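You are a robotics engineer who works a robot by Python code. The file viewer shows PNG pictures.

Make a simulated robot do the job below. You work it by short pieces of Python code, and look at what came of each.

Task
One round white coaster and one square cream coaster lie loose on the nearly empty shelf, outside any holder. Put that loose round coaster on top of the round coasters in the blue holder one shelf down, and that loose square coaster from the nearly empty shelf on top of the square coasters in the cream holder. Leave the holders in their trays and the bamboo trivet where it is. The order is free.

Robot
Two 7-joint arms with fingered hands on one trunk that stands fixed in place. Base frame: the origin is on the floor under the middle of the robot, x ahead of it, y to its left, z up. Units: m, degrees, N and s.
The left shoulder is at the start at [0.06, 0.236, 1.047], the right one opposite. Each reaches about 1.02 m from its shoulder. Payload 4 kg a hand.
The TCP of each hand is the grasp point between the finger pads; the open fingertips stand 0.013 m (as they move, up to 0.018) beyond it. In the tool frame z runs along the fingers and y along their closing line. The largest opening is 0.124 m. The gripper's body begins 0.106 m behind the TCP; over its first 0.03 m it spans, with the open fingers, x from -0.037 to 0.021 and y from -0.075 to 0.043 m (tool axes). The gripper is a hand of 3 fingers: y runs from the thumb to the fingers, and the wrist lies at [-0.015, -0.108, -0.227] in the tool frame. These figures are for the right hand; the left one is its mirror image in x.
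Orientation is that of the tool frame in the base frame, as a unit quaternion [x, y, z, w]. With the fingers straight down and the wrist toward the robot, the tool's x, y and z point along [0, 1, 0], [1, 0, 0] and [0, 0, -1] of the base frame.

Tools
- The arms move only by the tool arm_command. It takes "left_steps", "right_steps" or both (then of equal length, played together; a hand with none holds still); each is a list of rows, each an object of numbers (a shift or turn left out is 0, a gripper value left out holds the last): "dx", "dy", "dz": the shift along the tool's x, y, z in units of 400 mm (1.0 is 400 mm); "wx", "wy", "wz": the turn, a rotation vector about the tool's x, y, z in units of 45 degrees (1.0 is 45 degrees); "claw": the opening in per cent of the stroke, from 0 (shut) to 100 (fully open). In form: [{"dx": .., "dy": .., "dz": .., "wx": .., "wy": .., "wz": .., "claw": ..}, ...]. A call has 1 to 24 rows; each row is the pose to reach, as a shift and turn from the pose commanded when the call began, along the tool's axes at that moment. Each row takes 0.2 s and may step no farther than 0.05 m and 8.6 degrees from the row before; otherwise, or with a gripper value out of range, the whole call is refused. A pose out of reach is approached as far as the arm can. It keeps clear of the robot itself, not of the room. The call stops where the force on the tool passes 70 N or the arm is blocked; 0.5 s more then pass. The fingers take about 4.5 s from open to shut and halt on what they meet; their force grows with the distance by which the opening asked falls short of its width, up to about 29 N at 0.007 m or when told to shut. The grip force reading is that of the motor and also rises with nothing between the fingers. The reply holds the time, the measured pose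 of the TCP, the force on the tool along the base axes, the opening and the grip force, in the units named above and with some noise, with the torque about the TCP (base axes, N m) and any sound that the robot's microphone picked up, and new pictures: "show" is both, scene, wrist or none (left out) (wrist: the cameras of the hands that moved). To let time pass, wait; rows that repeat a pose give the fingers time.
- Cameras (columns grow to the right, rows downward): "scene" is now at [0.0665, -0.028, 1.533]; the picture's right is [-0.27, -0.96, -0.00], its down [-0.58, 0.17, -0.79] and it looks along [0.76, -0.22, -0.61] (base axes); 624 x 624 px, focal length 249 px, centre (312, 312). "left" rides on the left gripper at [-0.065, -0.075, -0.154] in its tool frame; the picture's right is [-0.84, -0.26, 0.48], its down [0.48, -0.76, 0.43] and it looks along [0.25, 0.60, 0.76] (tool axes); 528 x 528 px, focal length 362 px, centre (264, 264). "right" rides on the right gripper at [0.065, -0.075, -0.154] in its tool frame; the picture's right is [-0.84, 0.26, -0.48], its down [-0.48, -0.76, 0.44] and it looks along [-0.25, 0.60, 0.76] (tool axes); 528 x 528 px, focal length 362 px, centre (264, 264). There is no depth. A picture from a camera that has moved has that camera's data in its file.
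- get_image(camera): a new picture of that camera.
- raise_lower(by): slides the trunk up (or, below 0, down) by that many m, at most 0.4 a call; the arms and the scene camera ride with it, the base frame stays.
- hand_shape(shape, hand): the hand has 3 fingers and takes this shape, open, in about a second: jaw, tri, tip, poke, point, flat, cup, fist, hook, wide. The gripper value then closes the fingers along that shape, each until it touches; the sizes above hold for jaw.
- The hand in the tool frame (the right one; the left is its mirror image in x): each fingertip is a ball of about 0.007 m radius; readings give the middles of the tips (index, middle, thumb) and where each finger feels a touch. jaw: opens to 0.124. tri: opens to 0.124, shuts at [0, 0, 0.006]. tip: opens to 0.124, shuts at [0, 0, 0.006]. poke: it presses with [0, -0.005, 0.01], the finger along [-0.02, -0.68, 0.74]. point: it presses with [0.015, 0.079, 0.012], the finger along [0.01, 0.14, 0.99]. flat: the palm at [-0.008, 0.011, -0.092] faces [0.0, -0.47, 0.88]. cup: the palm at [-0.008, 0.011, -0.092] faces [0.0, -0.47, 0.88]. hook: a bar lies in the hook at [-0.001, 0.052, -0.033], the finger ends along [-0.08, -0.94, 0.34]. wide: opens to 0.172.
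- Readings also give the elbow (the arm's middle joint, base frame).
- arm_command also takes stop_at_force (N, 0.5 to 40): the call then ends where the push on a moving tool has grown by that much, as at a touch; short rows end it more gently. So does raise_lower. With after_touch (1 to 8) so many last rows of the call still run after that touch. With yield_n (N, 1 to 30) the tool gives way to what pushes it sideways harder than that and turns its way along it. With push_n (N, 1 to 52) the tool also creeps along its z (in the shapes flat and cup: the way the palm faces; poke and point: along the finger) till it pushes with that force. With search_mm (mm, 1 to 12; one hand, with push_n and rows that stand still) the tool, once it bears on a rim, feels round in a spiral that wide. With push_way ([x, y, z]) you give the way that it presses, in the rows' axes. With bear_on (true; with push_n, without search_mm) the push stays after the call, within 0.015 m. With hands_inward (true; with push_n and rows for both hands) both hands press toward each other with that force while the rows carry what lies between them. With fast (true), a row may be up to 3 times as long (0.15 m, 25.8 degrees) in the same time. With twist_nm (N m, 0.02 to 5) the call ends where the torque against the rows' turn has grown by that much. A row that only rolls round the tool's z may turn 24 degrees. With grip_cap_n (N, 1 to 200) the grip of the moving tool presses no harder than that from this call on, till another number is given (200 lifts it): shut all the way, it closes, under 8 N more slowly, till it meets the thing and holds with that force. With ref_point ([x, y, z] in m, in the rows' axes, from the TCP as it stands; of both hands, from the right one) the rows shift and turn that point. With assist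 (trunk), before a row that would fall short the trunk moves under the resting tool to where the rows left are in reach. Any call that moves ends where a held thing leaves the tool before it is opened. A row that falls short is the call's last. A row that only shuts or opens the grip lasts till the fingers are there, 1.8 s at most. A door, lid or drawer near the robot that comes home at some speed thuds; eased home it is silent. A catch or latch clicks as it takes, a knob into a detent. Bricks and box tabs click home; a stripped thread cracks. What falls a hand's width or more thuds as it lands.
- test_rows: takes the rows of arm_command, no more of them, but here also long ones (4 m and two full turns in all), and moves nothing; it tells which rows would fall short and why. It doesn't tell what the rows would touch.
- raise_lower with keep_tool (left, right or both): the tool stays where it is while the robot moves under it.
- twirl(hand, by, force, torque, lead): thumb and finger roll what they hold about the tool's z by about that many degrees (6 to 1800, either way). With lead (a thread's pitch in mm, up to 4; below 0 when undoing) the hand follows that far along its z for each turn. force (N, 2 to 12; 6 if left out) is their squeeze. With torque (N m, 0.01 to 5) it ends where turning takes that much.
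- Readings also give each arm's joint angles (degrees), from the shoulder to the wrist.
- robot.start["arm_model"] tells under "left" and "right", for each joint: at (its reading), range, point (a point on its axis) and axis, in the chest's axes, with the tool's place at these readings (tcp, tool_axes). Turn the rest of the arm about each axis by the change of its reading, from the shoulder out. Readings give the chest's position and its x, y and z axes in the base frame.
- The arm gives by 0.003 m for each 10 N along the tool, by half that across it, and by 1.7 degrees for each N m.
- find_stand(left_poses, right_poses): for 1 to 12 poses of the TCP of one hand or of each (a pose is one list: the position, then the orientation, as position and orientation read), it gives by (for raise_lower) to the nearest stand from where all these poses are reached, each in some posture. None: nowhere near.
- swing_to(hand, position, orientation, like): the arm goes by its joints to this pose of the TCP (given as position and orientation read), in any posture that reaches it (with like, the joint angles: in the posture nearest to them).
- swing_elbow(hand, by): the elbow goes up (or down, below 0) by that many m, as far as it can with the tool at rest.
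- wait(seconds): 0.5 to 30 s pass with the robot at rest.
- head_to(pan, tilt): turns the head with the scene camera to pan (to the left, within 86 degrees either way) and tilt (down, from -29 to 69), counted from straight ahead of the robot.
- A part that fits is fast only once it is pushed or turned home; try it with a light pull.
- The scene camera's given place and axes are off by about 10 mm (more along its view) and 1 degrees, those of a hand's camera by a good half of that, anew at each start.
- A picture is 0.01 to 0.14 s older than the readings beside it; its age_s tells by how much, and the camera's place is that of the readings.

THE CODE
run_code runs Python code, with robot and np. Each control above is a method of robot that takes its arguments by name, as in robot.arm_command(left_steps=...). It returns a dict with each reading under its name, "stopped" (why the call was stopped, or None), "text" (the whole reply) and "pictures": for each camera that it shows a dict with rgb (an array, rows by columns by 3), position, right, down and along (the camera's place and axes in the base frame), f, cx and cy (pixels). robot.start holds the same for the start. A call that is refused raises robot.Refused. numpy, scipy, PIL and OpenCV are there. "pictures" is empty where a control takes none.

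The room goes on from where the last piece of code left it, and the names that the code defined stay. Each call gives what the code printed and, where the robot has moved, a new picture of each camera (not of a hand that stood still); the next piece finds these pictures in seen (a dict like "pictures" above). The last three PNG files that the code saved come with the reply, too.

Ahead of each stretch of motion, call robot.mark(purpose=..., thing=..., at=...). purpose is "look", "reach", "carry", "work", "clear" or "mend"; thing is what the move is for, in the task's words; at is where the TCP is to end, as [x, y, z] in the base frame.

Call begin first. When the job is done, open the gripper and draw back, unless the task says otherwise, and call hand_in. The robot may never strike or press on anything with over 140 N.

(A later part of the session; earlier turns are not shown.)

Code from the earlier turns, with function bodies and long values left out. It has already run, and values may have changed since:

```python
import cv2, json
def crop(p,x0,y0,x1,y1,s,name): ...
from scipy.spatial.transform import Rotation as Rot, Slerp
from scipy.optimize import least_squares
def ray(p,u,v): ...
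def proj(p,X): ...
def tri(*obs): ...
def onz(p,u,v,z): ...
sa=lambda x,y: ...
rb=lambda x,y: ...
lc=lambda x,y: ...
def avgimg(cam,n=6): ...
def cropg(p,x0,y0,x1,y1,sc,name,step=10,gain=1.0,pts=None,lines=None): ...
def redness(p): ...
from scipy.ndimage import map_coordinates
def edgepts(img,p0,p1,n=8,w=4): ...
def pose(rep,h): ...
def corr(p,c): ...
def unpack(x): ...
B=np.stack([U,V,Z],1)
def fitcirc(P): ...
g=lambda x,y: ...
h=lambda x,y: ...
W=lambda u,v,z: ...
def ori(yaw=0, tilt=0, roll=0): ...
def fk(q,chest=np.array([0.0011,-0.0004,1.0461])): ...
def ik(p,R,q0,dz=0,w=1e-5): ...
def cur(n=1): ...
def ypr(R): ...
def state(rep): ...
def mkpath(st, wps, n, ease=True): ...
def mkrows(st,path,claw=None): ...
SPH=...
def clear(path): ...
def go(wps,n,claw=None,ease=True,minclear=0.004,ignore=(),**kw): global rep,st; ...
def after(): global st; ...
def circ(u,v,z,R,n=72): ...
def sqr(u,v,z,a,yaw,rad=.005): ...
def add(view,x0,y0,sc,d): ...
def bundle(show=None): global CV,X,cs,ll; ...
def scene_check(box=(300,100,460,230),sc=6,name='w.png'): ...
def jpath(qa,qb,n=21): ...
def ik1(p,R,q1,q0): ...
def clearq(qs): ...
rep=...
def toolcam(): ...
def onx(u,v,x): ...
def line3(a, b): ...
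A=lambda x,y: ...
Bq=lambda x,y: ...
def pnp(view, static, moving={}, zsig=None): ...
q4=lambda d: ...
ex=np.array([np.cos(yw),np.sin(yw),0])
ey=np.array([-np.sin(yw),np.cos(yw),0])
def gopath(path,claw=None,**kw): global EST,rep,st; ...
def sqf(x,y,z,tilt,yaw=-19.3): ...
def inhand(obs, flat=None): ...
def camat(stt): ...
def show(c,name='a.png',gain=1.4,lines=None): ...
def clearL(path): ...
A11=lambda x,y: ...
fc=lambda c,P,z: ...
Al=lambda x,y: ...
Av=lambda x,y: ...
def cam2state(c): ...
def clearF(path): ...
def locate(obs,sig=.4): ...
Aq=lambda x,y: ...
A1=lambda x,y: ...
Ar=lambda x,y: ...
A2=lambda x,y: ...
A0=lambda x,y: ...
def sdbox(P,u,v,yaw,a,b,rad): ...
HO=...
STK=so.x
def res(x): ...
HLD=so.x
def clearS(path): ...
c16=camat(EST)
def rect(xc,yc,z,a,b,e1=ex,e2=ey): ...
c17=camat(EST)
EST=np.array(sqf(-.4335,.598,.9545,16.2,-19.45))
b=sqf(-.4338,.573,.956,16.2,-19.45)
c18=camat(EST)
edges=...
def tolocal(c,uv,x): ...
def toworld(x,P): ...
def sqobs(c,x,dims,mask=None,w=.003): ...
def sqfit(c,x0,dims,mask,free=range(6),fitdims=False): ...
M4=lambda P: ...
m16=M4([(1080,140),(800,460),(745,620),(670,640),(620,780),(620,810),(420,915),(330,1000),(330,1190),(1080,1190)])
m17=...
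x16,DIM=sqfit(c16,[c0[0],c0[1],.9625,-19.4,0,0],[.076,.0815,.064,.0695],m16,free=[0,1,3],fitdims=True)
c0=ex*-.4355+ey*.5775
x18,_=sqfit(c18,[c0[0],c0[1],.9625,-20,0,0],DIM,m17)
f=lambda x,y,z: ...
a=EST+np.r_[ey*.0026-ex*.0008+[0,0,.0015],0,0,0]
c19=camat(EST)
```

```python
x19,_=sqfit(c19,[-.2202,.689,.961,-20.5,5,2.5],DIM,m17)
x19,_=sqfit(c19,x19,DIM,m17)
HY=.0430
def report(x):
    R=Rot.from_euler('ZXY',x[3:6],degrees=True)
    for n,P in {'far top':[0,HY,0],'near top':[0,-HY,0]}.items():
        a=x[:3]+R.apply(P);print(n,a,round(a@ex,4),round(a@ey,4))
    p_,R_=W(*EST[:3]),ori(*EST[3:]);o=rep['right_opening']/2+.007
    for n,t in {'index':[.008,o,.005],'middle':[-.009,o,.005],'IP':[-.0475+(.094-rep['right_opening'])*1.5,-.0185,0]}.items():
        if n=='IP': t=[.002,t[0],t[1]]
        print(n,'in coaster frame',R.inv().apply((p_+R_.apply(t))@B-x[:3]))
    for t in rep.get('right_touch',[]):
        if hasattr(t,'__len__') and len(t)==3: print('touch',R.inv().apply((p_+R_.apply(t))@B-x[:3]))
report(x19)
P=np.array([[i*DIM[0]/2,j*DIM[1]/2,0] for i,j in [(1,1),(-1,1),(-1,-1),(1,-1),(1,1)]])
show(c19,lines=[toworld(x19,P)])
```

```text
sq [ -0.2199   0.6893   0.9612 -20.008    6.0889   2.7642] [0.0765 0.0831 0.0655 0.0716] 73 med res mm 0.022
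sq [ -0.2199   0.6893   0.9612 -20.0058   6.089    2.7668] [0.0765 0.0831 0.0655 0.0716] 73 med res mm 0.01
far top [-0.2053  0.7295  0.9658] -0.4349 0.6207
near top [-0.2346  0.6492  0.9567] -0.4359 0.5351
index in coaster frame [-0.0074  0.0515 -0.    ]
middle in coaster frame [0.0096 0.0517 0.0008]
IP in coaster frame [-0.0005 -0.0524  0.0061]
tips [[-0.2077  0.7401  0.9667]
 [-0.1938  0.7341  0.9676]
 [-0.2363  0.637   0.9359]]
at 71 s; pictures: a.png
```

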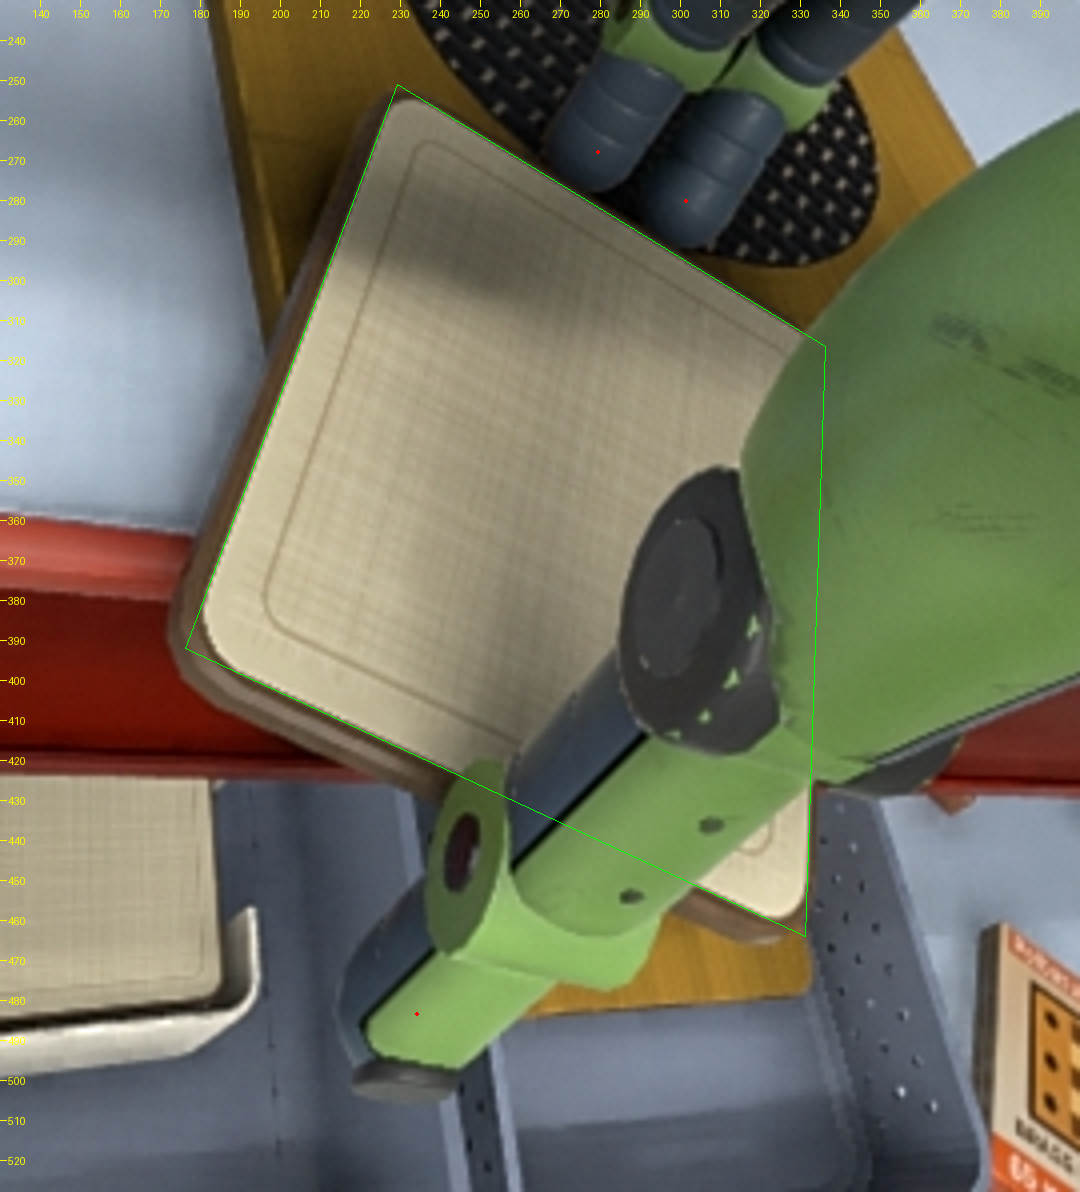

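```python
Rc=Rot.from_euler('ZXY',x19[3:6],degrees=True)
RB=Rot.from_matrix(B)
Rh=RB*Rot.from_euler('ZXY',[x19[3],x19[4],1.6],degrees=True)*RB.inv()*ori(0,15.9)
ph=W(*(x19[:3]+Rc.apply([.0012,.0482,-.001])))-Rh.apply([0,.051,.005])
a=np.r_[ph@B,ypr(Rh)];print(EST,a)
robot.mark(purpose="reach",thing="loose square cream coaster",at=[float(x) for x in ph])
gopath(np.r_[mkpath(EST,[a],6),[a]*4],claw=[75.5]*7+[60]*3,grip_cap_n=5)
c20=camat(EST)
x20,_=sqfit(c20,x19,DIM,m17);report(x20)
show(c20,lines=[toworld(x20,P)])
```

```text
[ -0.2195   0.687    0.957  -19.3716  15.9237   0.1135] [ -0.2195   0.688    0.9508 -20.4785  21.9824   1.7157]
clear {('tips', 'mid'): 0.0044, ('thumb', 'mid'): 0.028}
view 20 state [ -0.2181   0.6899   0.9523 -20.5333  22.1346   1.4806] stopped None elbow [0.0982 0.4109 1.1319]
time: 73.4
right_position: [0.6418, -0.3342, 0.9523]
right_orientation: [0.959, 0.21, 0.053, 0.185]
right_wrist_force: [-0.5, -0.1, 0.4]
right_mean force: [0.02, 0.11, -0.19]
right_wrist_torque: [-0.01, 0.02, 0.01]
right_opening: 0.0901
right_gripper_force: 5.2
right_shape: jaw
right_fingertips: [[0.0078, 0.0499, 0.0058], [-0.0086, 0.0517, 0.0052], [-0.0008, -0.0565, 0.0058]]
right_touch: [[0.0079, 0.0457, 0.0044], [-0.0089, 0.0461, 0.0043], [0.0017, -0.0372, -0.0191]]
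right_joint angles: [8.8, 19.2, 36.6, 91.8, -87.8, 93.0, 101.1]
right_elbow: [0.2208, -0.3602, 1.1319]
right joints allow a turn about the tool's z of: [80.0, -180.0]
chest position: [0.0021, -0.0013, 0.787]
EST [ -0.219    0.6887   0.9513 -20.4977  22.0356   1.6334]
sq [ -0.2194   0.6901   0.9604 -20.0183   6.5167   3.3765] [0.0765 0.0831 0.0655 0.0716] 74 med res mm 0.032
far top [-0.2048  0.7302  0.9653] -0.4347 0.6215
near top [-0.2341  0.6499  0.9555] -0.4357 0.536
index in coaster frame [-0.0068  0.0493  0.    ]
middle in coaster frame [0.0101 0.0493 0.0006]
IP in coaster frame [-0.0008 -0.0473 -0.0022]
touch [-0.0067  0.043  -0.0011]
touch [ 0.0101  0.0434 -0.0003]
touch [-0.0006 -0.0431 -0.0004]
tips [[-0.2095  0.7367  0.9649]
 [-0.1936  0.7325  0.9657]
 [-0.236   0.6414  0.9248]]
at 73 s; pictures: scene, right, a.png
```

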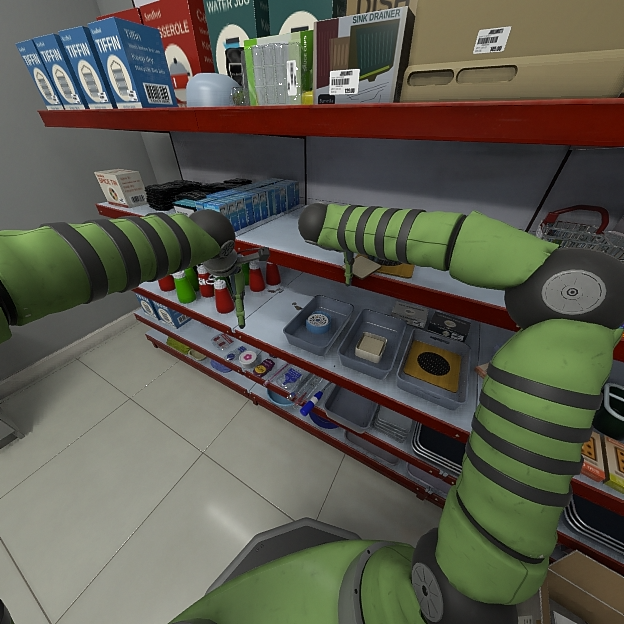

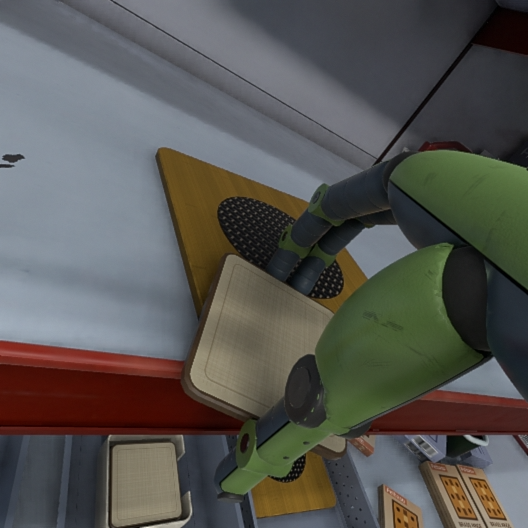

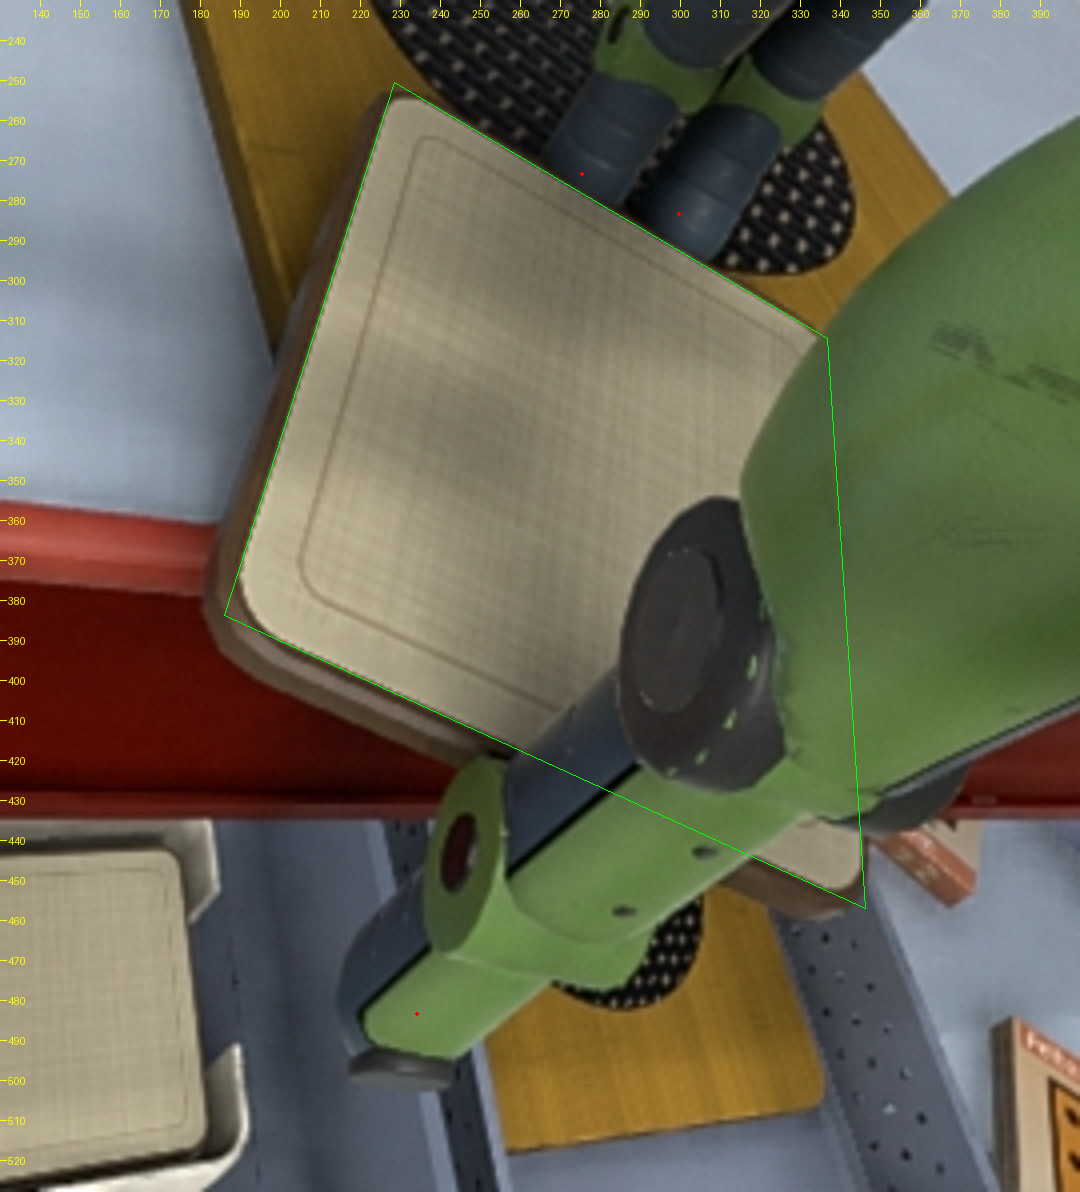

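```python
def intool(x,stt):
    R=ori(*stt[3:]);return R.inv().apply(W(*x[:3])-W(*stt[:3])),R.inv()*RB*Rot.from_euler('ZXY',x[3:6],degrees=True)
def fromtool(h,stt):
    R=ori(*stt[3:]);return np.r_[(W(*stt[:3])+R.apply(h[0]))@B,(RB.inv()*R*h[1]).as_euler('ZXY',degrees=True)]
h20=intool(x20,EST)
robot.mark(purpose="carry",thing="loose square cream coaster",at=[float(x) for x in W(-.16,.75,.645)])
gopath(mkpath(EST,[(-.2185,.690,.957,-20.5,21.5,1.4),(-.217,.694,.968,-20.3,19,.5)],6))
c21=camat(EST)
x21,_=sqfit(c21,fromtool(h20,EST),DIM,m17);report(x21)
h21=intool(x21,EST);print(h20[0],h21[0],np.degrees((h21[1]*h20[1].inv()).as_rotvec()))
show(c21,lines=[toworld(x21,P)])
```

```text
clear {('tips', 'mid'): 0.0064, ('thumb', 'mid'): 0.0235}
view 21 state [ -0.2167   0.6947   0.9668 -20.4096  18.8991   0.2504] stopped None elbow [0.0948 0.4157 1.1307]
time: 75.0
right_position: [0.6441, -0.3386, 0.9668]
right_orientation: [0.964, 0.21, 0.037, 0.16]
right_wrist_force: [-0.7, 0.5, -0.1]
right_wrist_torque: [0.01, -0.02, 0.01]
right_opening: 0.0904
right_gripper_force: 5.2
right_shape: jaw
right_fingertips: [[0.0073, 0.0504, 0.0057], [-0.0086, 0.0517, 0.0052], [0.0003, -0.057, 0.0049]]
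right_touch: [[0.0084, 0.0458, 0.0041], [-0.0089, 0.0456, 0.0038], [0.0021, -0.0372, -0.0195]]
right_joint angles: [8.6, 19.8, 36.7, 86.6, -85.1, 94.1, 96.0]
right_elbow: [0.2266, -0.3612, 1.1307]
right joints allow a turn about the tool's z of: [70.0, -170.0]
chest position: [0.0021, -0.0013, 0.787]
EST [ -0.2169   0.6942   0.9676 -20.3384  18.9647   0.4126]
sq [ -0.217    0.6975   0.9769 -20.5089   3.4286   2.766 ] [0.0765 0.0831 0.0655 0.0716] 74 med res mm 0.013
far top [-0.202   0.7377  0.9795] -0.4345 0.6295
near top [-0.2321  0.6573  0.9744] -0.4363 0.5436
index in coaster frame [-0.0069  0.0481 -0.0003]
middle in coaster frame [0.0101 0.0481 0.0004]
IP in coaster frame [-0.0003 -0.0491 -0.0026]
touch [-0.0072  0.0416 -0.0011]
touch [ 0.0101  0.0415 -0.0002]
touch [-0.0005 -0.0446 -0.0003]
[ 0.0011  0.0045 -0.008 ] [ 0.0013  0.0059 -0.0079] [0.0077 0.3972 0.4424]
tips [[-0.2066  0.7432  0.9786]
 [-0.1913  0.7387  0.9794]
 [-0.2354  0.6453  0.9444]]
at 75 s; pictures: scene, right, a.png
```

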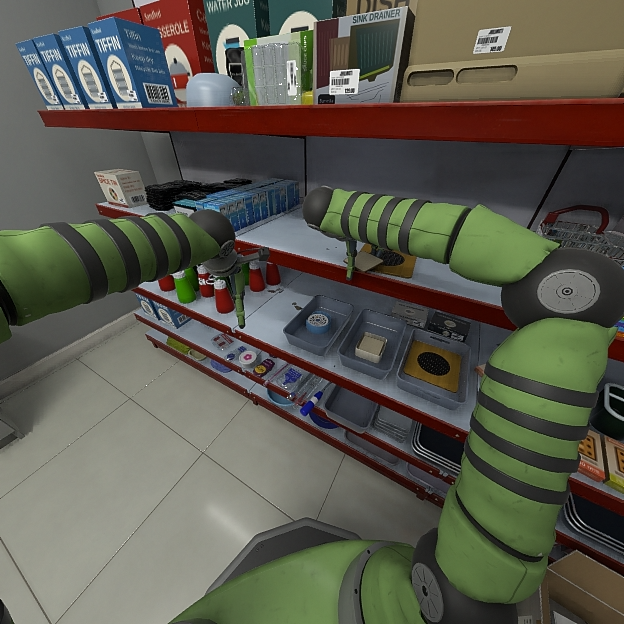

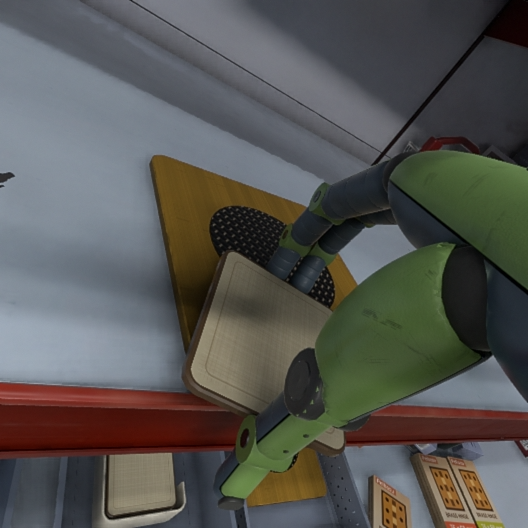

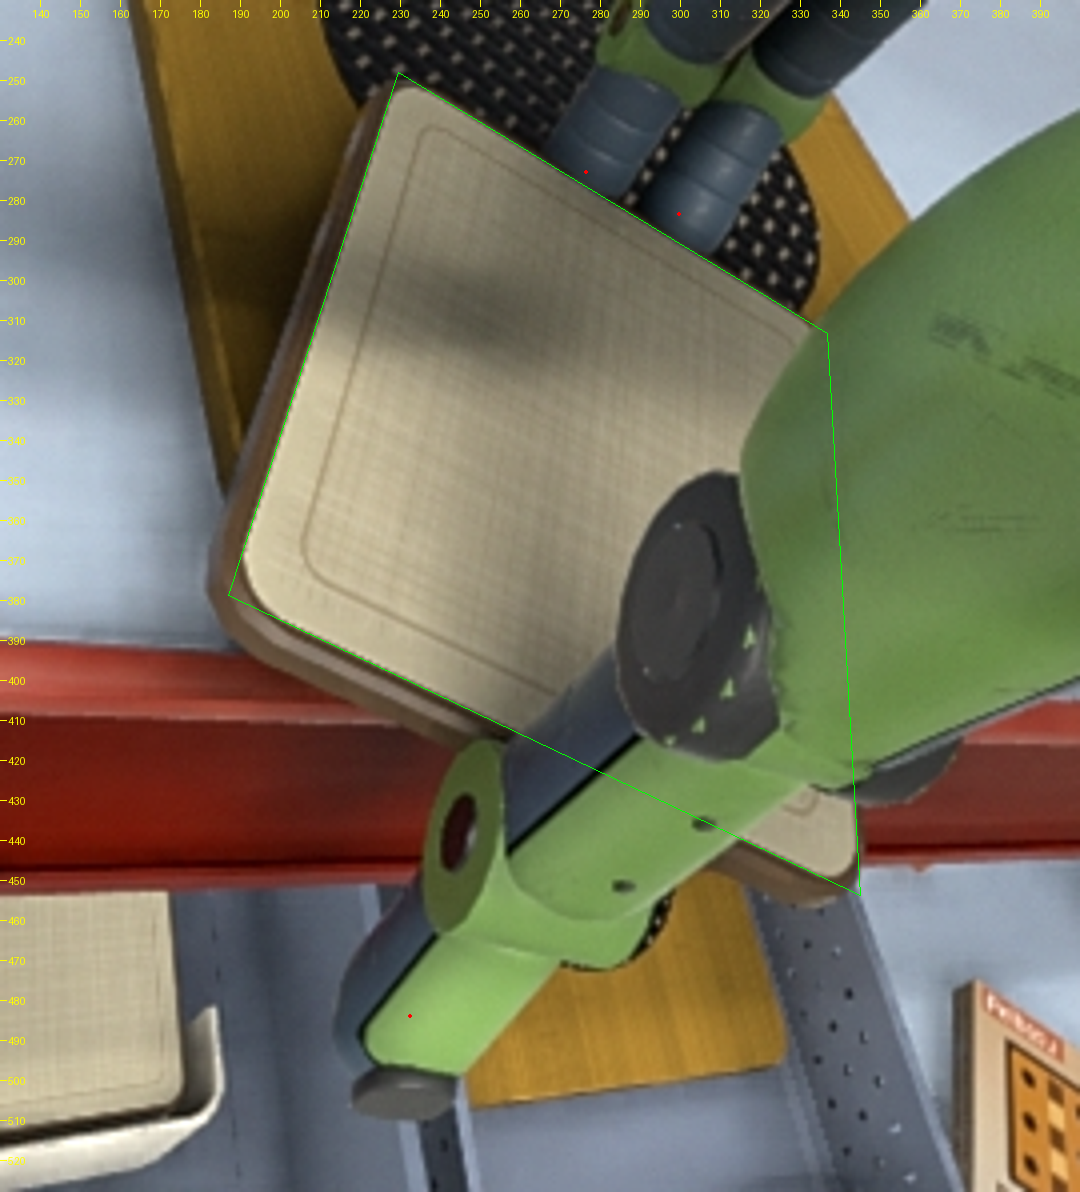

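```python
SPH['pip']=([0,.065,-.040],.016)
path=mkpath(EST,[(-.208,.645,.992,-20,14,-1),(-.195,.582,.98,-19,10,-2),(-.19,.567,.90,-19,9,-2),(-.187,.572,.79,-13,10,-2),(-.178,.61,.727,-4,14,-2),(-.165,.70,.702,2,15,-2)],24)
clearL(path);clearF(np.r_[path,[[-.159,.745,.665,2,11,-2],[-.159,.75,.644,2,8,-2]]])
robot.mark(purpose="carry",thing="loose square cream coaster",at=[float(x) for x in W(-.159,.75,.644)])
gopath(path)
c22=camat(EST)
x22,_=sqfit(c22,fromtool(h21,EST),DIM,m17);report(x22)
h22=intool(x22,EST);print(h21[0],h22[0],np.degrees((h22[1]*h21[1].inv()).as_rotvec()))
def rrect(z,u,v,yaw,a,b,rad,off=0):
    Q=[]
    for k,(sx,sy) in enumerate([(1,1),(-1,1),(-1,-1),(1,-1)]):
        for t in np.linspace(0,np.pi/2,7)+k*np.pi/2: Q.append([sx*(a/2-rad)+(rad+off)*np.cos(t),sy*(b/2-rad)+(rad+off)*np.sin(t)])
    Q.append(Q[0]);c,s_=np.cos(np.radians(yaw)),np.sin(np.radians(yaw))
    return [W(u+c*x-s_*y,v+s_*x+c*y,z) for x,y in Q]
show(c22,gain=1.6,lines=[rrect(*HLD),rrect(*STK,.005)])
```

```text
left clearance 0.039 q1 [ 9.  8.  8.  7.  7.  7.  7.  8.  9. 10. 10. 11. 12. 12. 13. 14. 16. 17.
 19. 21. 23. 24. 25. 25.] q2 [20. 19. 19. 17. 16. 13. 12. 11. 10. 11. 11. 12. 12. 13. 14. 15. 16. 17.
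 17. 18. 18. 19. 19. 19.]
forearm-shelf 0.0358 forearm-square 0.0813 elbow [0.1274 0.4871 1.0743] [  29.   27.   26.  113. -104.   51.  109.]
clear {('tips', 'mid'): 0.02, ('thumb', 'mid'): 0.0259, ('pip', 'mid'): 0.0338}
view 22 state [-0.1639  0.7023  0.7019  1.7538 14.9807 -1.8459] stopped None elbow [0.1378 0.4467 1.11  ]
time: 80.3
right_position: [0.6121, -0.3813, 0.7019]
right_orientation: [0.911, 0.391, 0.037, 0.126]
right_wrist_force: [-0.7, -1.0, -0.6]
right_wrist_torque: [-0.01, -0.02, 0.0]
right_opening: 0.0911
right_gripper_force: 4.5
right_shape: jaw
right_fingertips: [[0.0073, 0.0504, 0.0057], [-0.0086, 0.0517, 0.0052], [-0.0005, -0.0543, 0.007]]
right_touch: [[0.008, 0.0452, 0.0047], [-0.0082, 0.0457, 0.0019], [0.0025, -0.036, -0.0188]]
right_joint angles: [25.5, 19.2, 29.4, 122.0, -105.4, 57.4, 116.1]
right_elbow: [0.218, -0.4135, 1.11]
right joints allow a turn about the tool's z of: [180.0, -50.0]
chest position: [0.0003, 0.0002, 0.788]
EST [-0.1646  0.7008  0.702   1.9138 14.9932 -1.9461]
sq [-0.1662  0.704   0.7113  1.5197 -0.6318 -0.5406] [0.0765 0.0831 0.0655 0.0716] 74 med res mm 0.029
far top [-0.1674  0.747   0.7108] -0.4049 0.6497
near top [-0.1651  0.6611  0.7117] -0.3743 0.5693
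index in coaster frame [-0.0066  0.0488 -0.0002]
middle in coaster frame [0.0104 0.0488 0.0002]
IP in coaster frame [-0.0008 -0.0497 -0.0032]
touch [-0.0066  0.0416 -0.0019]
touch [0.0095 0.0413 0.0013]
touch [-0.0013 -0.0429 -0.001 ]
[ 0.0013  0.0059 -0.0079] [ 0.0013  0.0056 -0.0082] [ 0.0962 -0.8725 -0.6699]
tips [[-0.1734  0.7508  0.7093]
 [-0.1575  0.7523  0.7106]
 [-0.1622  0.6502  0.6812]]
at 80 s; pictures: scene, right, a.png
```

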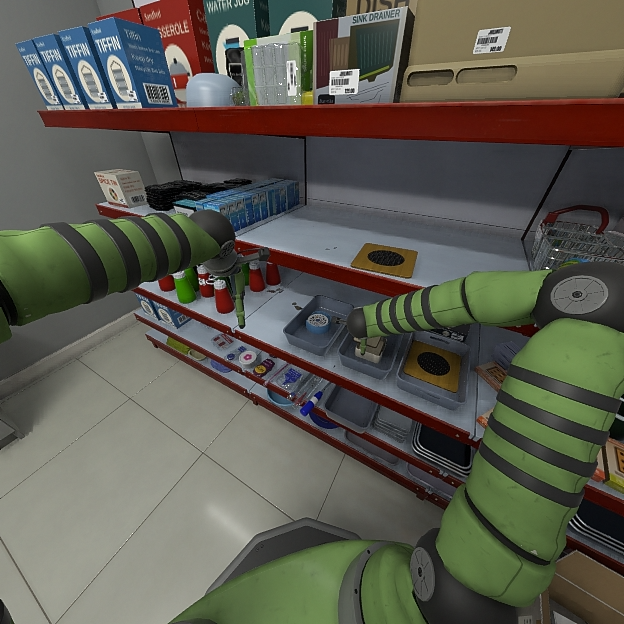

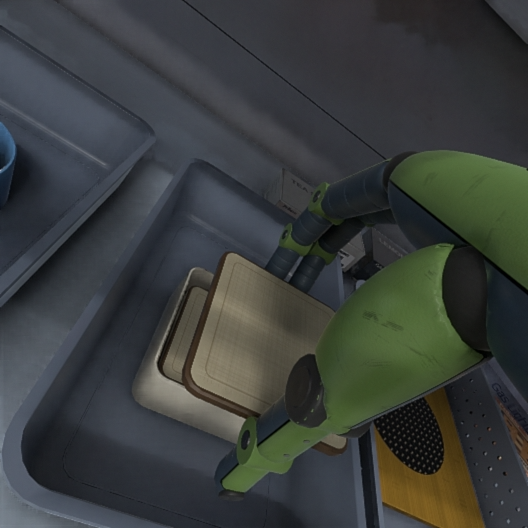

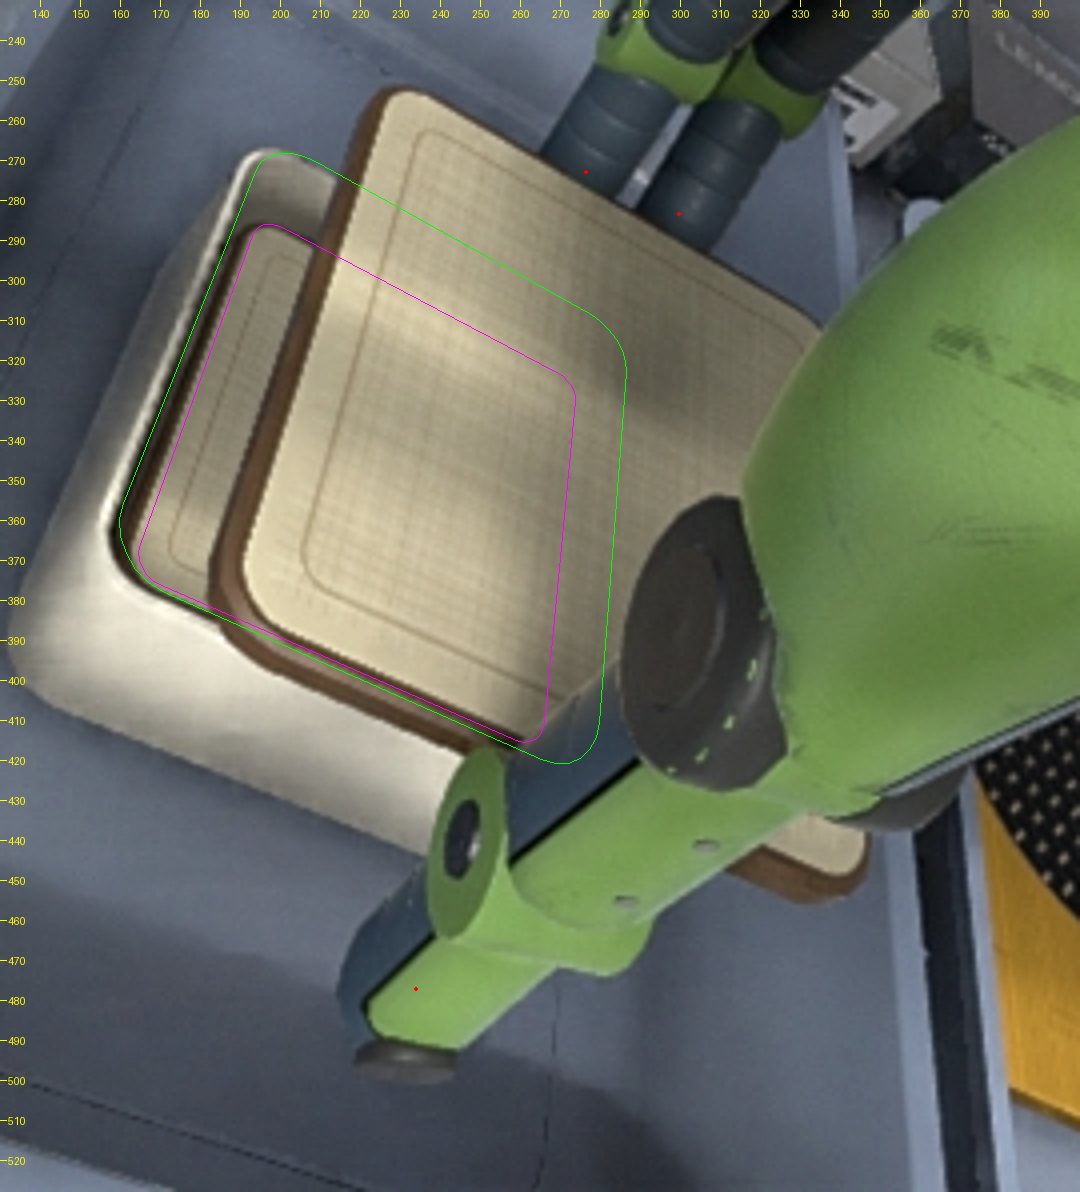

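```python
def locH(inner,stack=(),outer=()):
    def res(x):
        c=camat(x)
        return np.r_[(x-EST)/[.003,.003,.001,.15,.15,.15],[sdbox(onz(c,*Aq(*q),HLD[0])@B,*HLD[1:7])/.0005 for q in inner],[(sdbox(onz(c,*Aq(*q),HLD[0])@B,*HLD[1:7])-.002)/.0005 for q in outer],[sdbox(onz(c,*Aq(*q),STK[0])@B,*STK[1:6],.005)/.0005 for q in stack]]
    so=least_squares(res,EST,x_scale='jac');print('located',so.x,np.round(so.fun,1));return so.x
EST=locH([(110,530),(150,420),(215,255),(135,582),(210,621)],[(132,545),(175,420),(235,255),(268,226),(305,245)],[(275,147),(335,171)])
path=mkpath(EST,[(-.161,.732,.682,2.4,12,-1.6),(-.1585,.748,.663,2.5,9,-1.4)],9)
clearF(np.r_[path,[[-.1585,.7505,.647,2.5,5,-1.4]]])
gopath(path)
c23=camat(EST)
x23,_=sqfit(c23,fromtool(h22,EST),DIM,m17);h23=intool(x23,EST);print(h23[0])
show(c23,gain=1.7,lines=[rrect(*HLD),rrect(*STK,.005)])
```

```text
located [-0.1634  0.7017  0.7024  1.8726 15.0308 -1.9689] [ 0.4  0.3  0.5 -0.3  0.3 -0.2 -0.4 -0.6 -0.2 -0.3  0.3 -0.4 -0.4 -0.2
  0.7  1.1  0.4  0.2]
forearm-shelf 0.0214 forearm-square 0.0742 elbow [0.1321 0.4862 1.075 ] [ 31.  27.  27. 111. -99.  48. 104.]
clear {('flange', 'mid'): 0.0302, ('wrist', 'mid'): 0.0329}
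view 23 state [-0.1599  0.7468  0.6638  2.6257  8.955  -1.3154] stopped None elbow [0.1346 0.4743 1.0849]
time: 82.5
right_position: [0.6408, -0.4156, 0.6638]
right_orientation: [0.912, 0.401, 0.021, 0.076]
right_wrist_force: [0.3, -0.3, 0.3]
right_wrist_torque: [0.01, 0.03, 0.02]
right_opening: 0.0911
right_gripper_force: 5.2
right_shape: jaw
right_fingertips: [[0.0073, 0.0504, 0.0057], [-0.0086, 0.0517, 0.0052], [-0.0005, -0.0543, 0.007]]
right_touch: [[0.008, 0.0458, 0.004], [-0.0085, 0.0457, 0.0037], [0.0025, -0.037, -0.0192]]
right_joint angles: [29.2, 24.4, 26.9, 114.2, -103.2, 49.7, 108.5]
right_elbow: [0.2398, -0.4308, 1.0849]
right joints allow a turn about the tool's z of: [180.0, -40.0]
chest position: [0.0004, 0.0001, 0.788]
EST [-0.159   0.7476  0.6633  2.544   8.9843 -1.3704]
sq [-0.1607  0.7514  0.6727  2.249  -6.8588 -0.1161] [0.0765 0.0831 0.0655 0.0716] 74 med res mm 0.031
[ 0.0014  0.0053 -0.0087]
tips [[-0.1684  0.7979  0.6653]
 [-0.1526  0.7998  0.6664]
 [-0.156   0.6951  0.6479]]
at 83 s; pictures: scene, right, a.png
```

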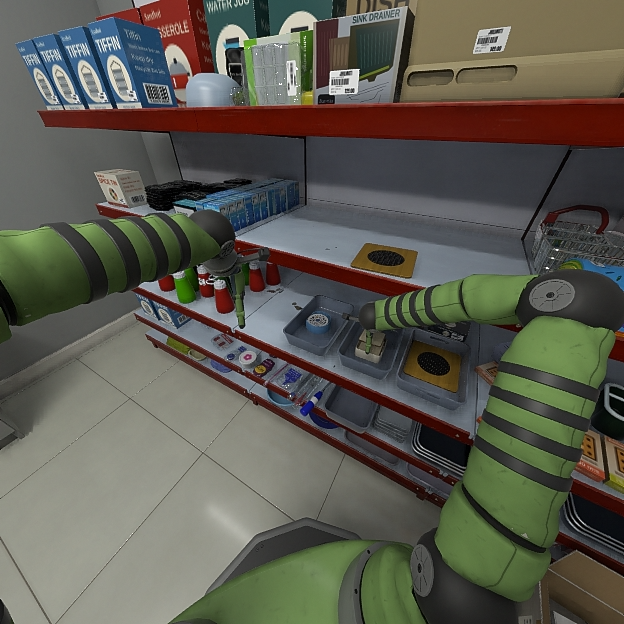

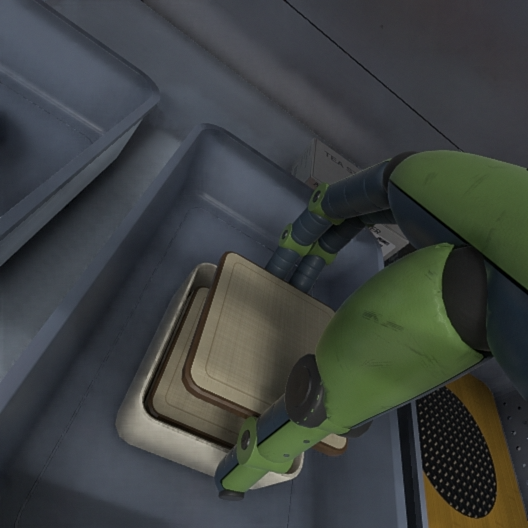

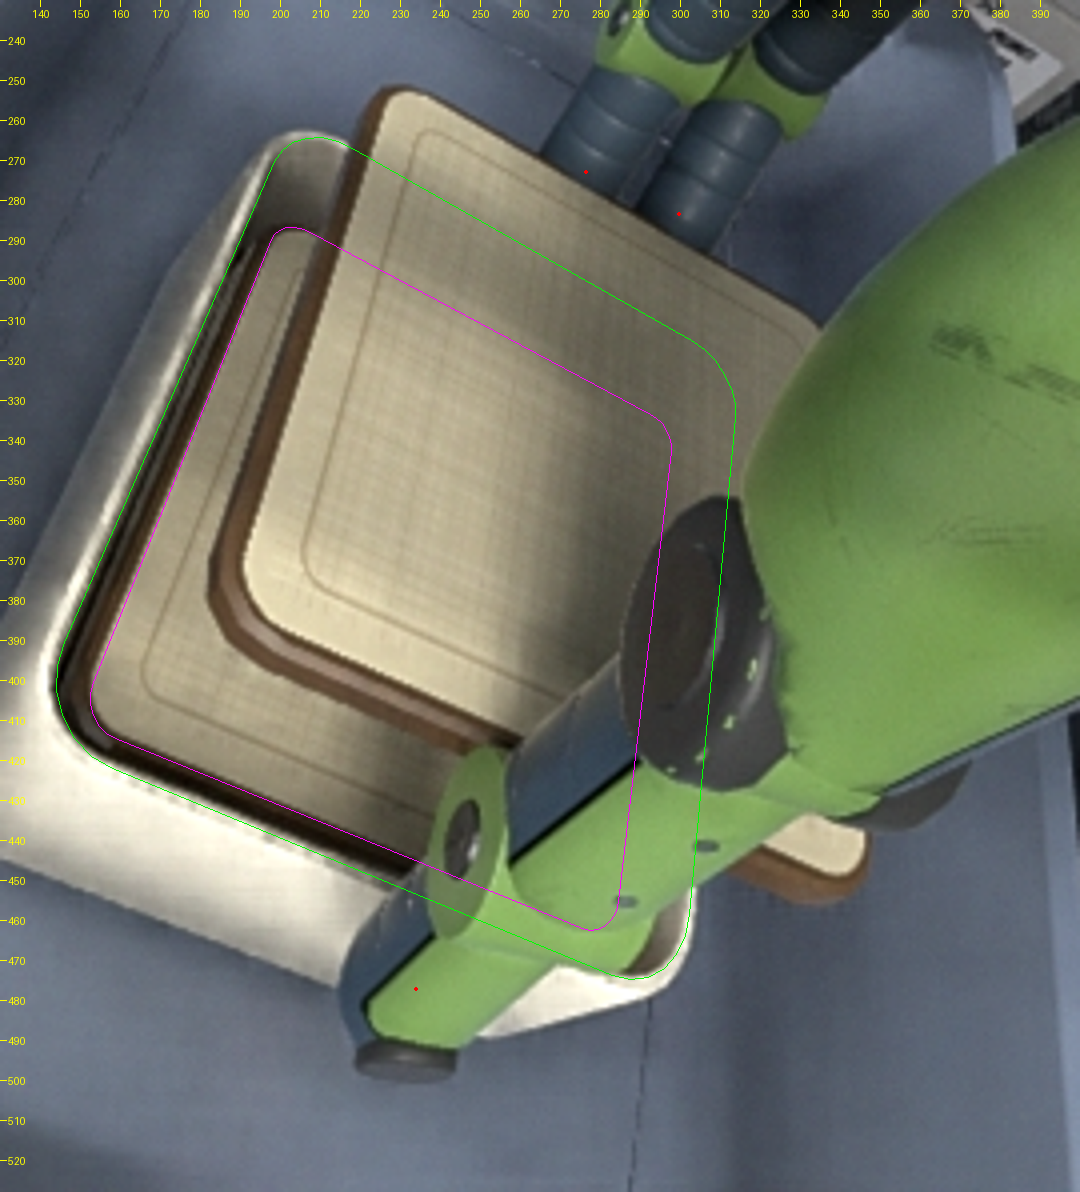

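```python
inn=[(53,670),(100,550),(200,300),(255,175),(80,748),(170,790),(280,838),(380,883),(620,973),(668,962),(684,915)]
stk=[(92,690),(135,585),(215,370),(265,245),(290,229),(150,752),(280,805),(400,855)]
out=[(305,130),(345,141),(694,920)]
EST=locH(inn,stk,out);CV['v23']=camat(EST)
HO2=HO+[('v23',Aq(*q),0) for q in inn]+[('v23',Aq(*q),1) for q in out]
def res(x): return [(sdbox(onz(CV[k],*q,x[0])@B,*x[1:7])-.002*o)/(.0003 if k=='v23' else .0007) for k,q,o in HO2]
so=least_squares(res,HLD,x_scale='jac');print('holder',so.x,np.round(so.fun,1));HLD=so.x
Rf=ori(2.6,5,-1.3);cm=h23[0]+h23[1].apply([0,0,-.0027])
tg=np.array([HLD[1]+.0001,HLD[2]-.0025,0])-Rf.apply(cm)@B
a=(tg[0],tg[1],HLD[0]+.0122,2.6,5,-1.3);print(a,fromtool(h23,np.array(a)))
gopath(mkpath(EST,[a],7),stop_at_force=1.5)
c24=camat(EST)
x24,_=sqfit(c24,fromtool(h23,EST),DIM,m17);h24=intool(x24,EST);print(h24[0])
show(c24,gain=1.7,lines=[rrect(*HLD),rrect(*STK,.005)])
```

```text
located [-0.1586  0.7472  0.6643  2.3836  9.0945 -1.335 ] [ 0.1 -0.1  1.1 -1.1  0.7  0.2 -0.2 -0.   2.3  2.4 -0.2 -0.7 -0.1  0.7
 -0.7  1.   0.2 -0.5 -1.  -0.5 -1.3 -1.7 -0.3 -0.3 -0.1 -0.5 -0.4 -0. ]
holder [ 0.6348 -0.1602  0.7582  2.3593  0.089   0.0996  0.0106] [ 0.6  0.3 -0.1  0.4  0.3  0.3  0.4 -1.9 -2.1 -0.9 -0.1 -0.5 -0.3  0.2
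 -0.9 -0.4 -0.3 -0.2 -1.1  0.3  1.   0.9  0.3  0.9  0.9  1.  -0.8 -0.3
  0.6 -0.3 -1.  -1.   2.1  1.7 -0.9 -1.4 -0.2  1.5 -0.2  2.  -0.1 -0.6
  0.1 -1.3]
(np.float64(-0.15841268906945408), np.float64(0.7516877697414025), np.float64(0.6470313556295879), 2.6, 5, -1.3) [ -0.1602   0.7562   0.6561   2.3214 -10.8433  -0.0656]
clear {('wrist', 'mid'): 0.0201, ('flange', 'mid'): 0.0314, ('thumb', 'low'): 0.0357}
view 24 state [-0.1592  0.751   0.645   2.6935  4.8341 -1.2575] stopped None elbow [0.1353 0.4856 1.074 ]
time: 84.3
right_position: [0.6432, -0.4191, 0.645]
right_orientation: [0.914, 0.403, 0.007, 0.043]
right_wrist_force: [0.4, 0.1, 0.2]
right_wrist_torque: [0.0, 0.02, -0.04]
right_opening: 0.0911
right_gripper_force: 4.8
right_shape: jaw
right_fingertips: [[0.0073, 0.0504, 0.0057], [-0.0086, 0.0517, 0.0052], [-0.0005, -0.0543, 0.007]]
right_touch: [[0.0078, 0.0466, 0.0043], [-0.009, 0.046, 0.002], [0.0017, -0.0368, -0.0192]]
right_joint angles: [30.2, 26.5, 26.6, 111.5, -98.9, 47.6, 103.9]
right_elbow: [0.2473, -0.4393, 1.074]
right joints allow a turn about the tool's z of: [170.0, -40.0]
chest position: [0.0004, 0.0, 0.788]
EST [-0.1587  0.7515  0.6463  2.6327  4.9419 -1.2851]
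sq [ -0.1606   0.7555   0.6561   2.2474 -11.2054  -0.2134] [0.0765 0.0831 0.0655 0.0716] 74 med res mm 0.016
[ 0.0015  0.005  -0.0095]
tips [[-0.1682  0.8018  0.6448]
 [-0.1524  0.8037  0.6458]
 [-0.1556  0.698   0.6347]]
at 84 s; pictures: scene, right, a.png
```

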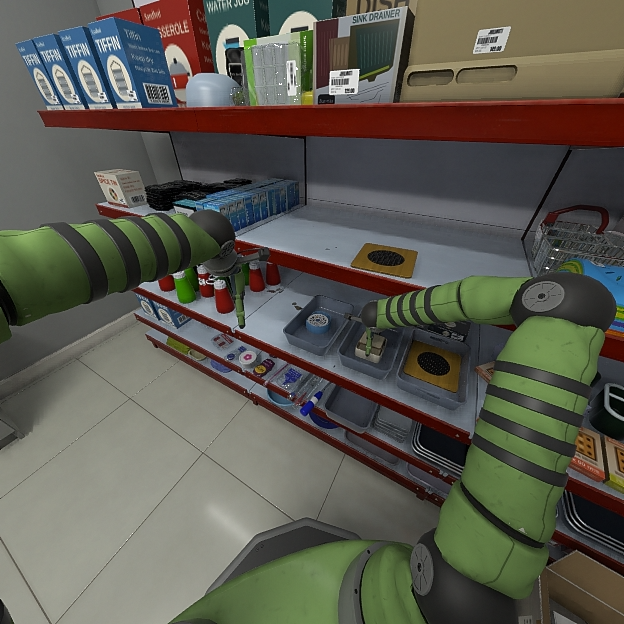

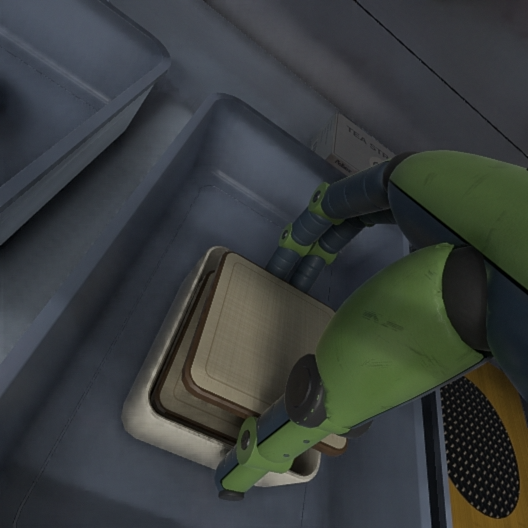

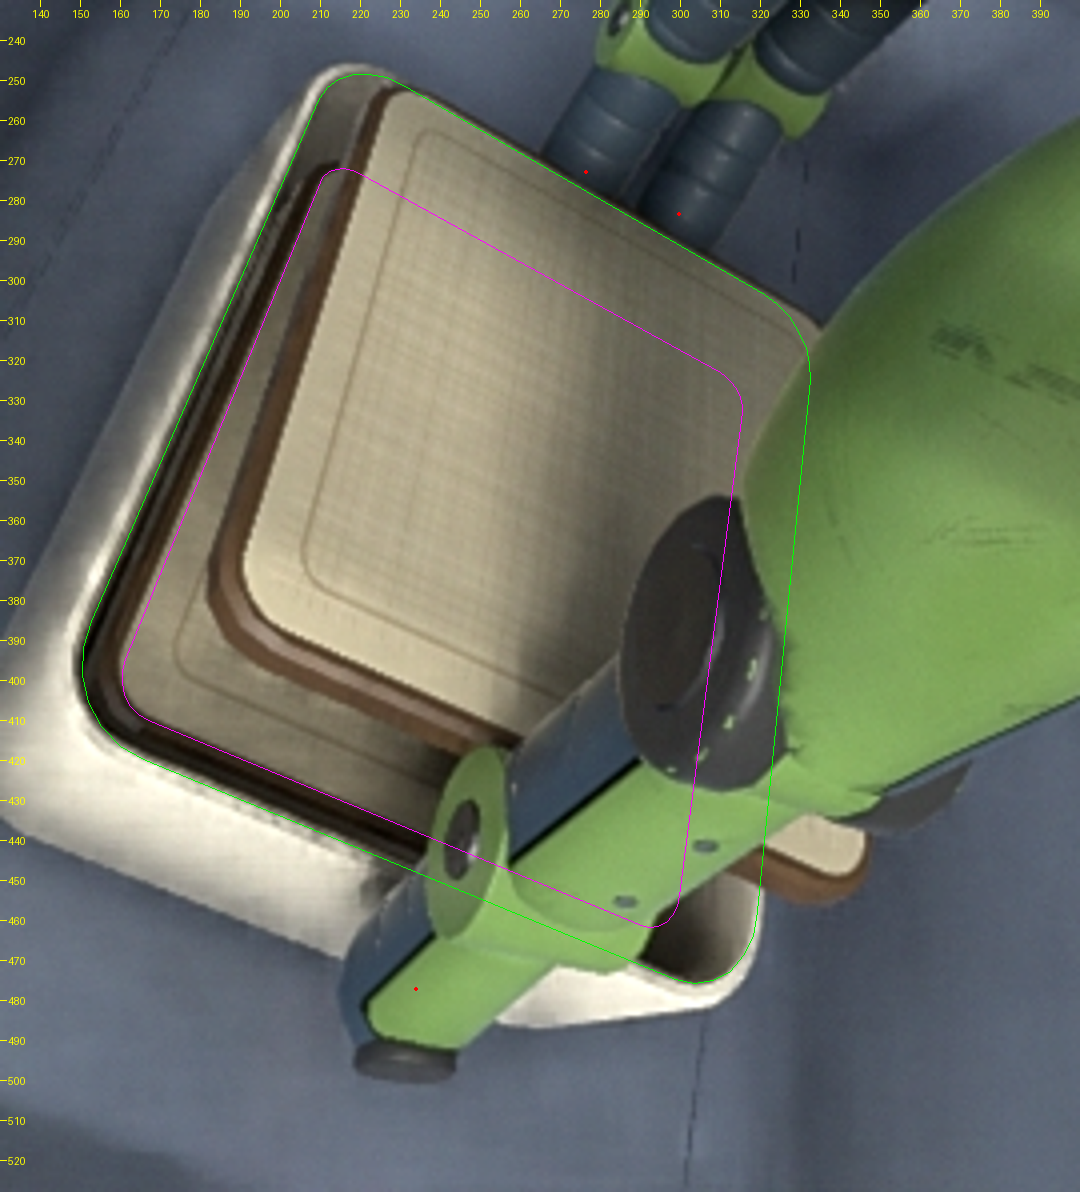

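```python
robot.mark(purpose="clear",thing="loose square cream coaster",at=[float(x) for x in W(*EST[:3])])
gopath([EST]*3,claw=83)
c25=camat(EST)
x25,_=sqfit(c25,[-.1605,.755,.631,2.3,0,0],DIM,m16);x25,_=sqfit(c25,x25,DIM,m16)
show(c25,gain=1.7,lines=[rrect(*HLD),toworld(x25,P)])
```

```text
clear {('wrist', 'mid'): 0.0204, ('flange', 'mid'): 0.0387, ('thumb', 'low'): 0.035}
view 25 state [-0.159   0.7517  0.6456  2.6935  4.8341 -1.2575] stopped None elbow [0.1316 0.4845 1.0787]
time: 85.9
right_position: [0.6436, -0.4197, 0.6456]
right_orientation: [0.914, 0.403, 0.007, 0.043]
right_wrist_force: [-1.0, -0.3, 0.1]
right_mean force: [-0.08, 0.16, -0.09]
right_wrist_torque: [0.03, 0.0, -0.01]
right_opening: 0.0997
right_gripper_force: 0.1
right_shape: jaw
right_fingertips: [[0.0084, 0.058, 0.0045], [-0.009, 0.0583, 0.0046], [0.0005, -0.0604, 0.0042]]
right_joint angles: [30.2, 26.5, 26.6, 111.5, -98.8, 47.6, 103.8]
right_elbow: [0.2491, -0.4359, 1.0787]
right joints allow a turn about the tool's z of: [170.0, -40.0]
chest position: [0.0004, 0.0001, 0.788]
EST [-0.1588  0.7515  0.6461  2.654   4.9042 -1.2755]
sq [-0.1602  0.7567  0.6283  1.738  -0.5125 -0.2606] [0.0765 0.0831 0.0655 0.0716] 97 med res mm 0.021
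sq [-0.1602  0.7567  0.6283  1.7214 -0.5311 -0.279 ] [0.0765 0.0831 0.0655 0.0716] 97 med res mm 0.036
tips [[-0.1698  0.8093  0.6464]
 [-0.1524  0.8104  0.6467]
 [-0.1564  0.6918  0.6367]]
at 86 s; pictures: scene, right, a.png
```

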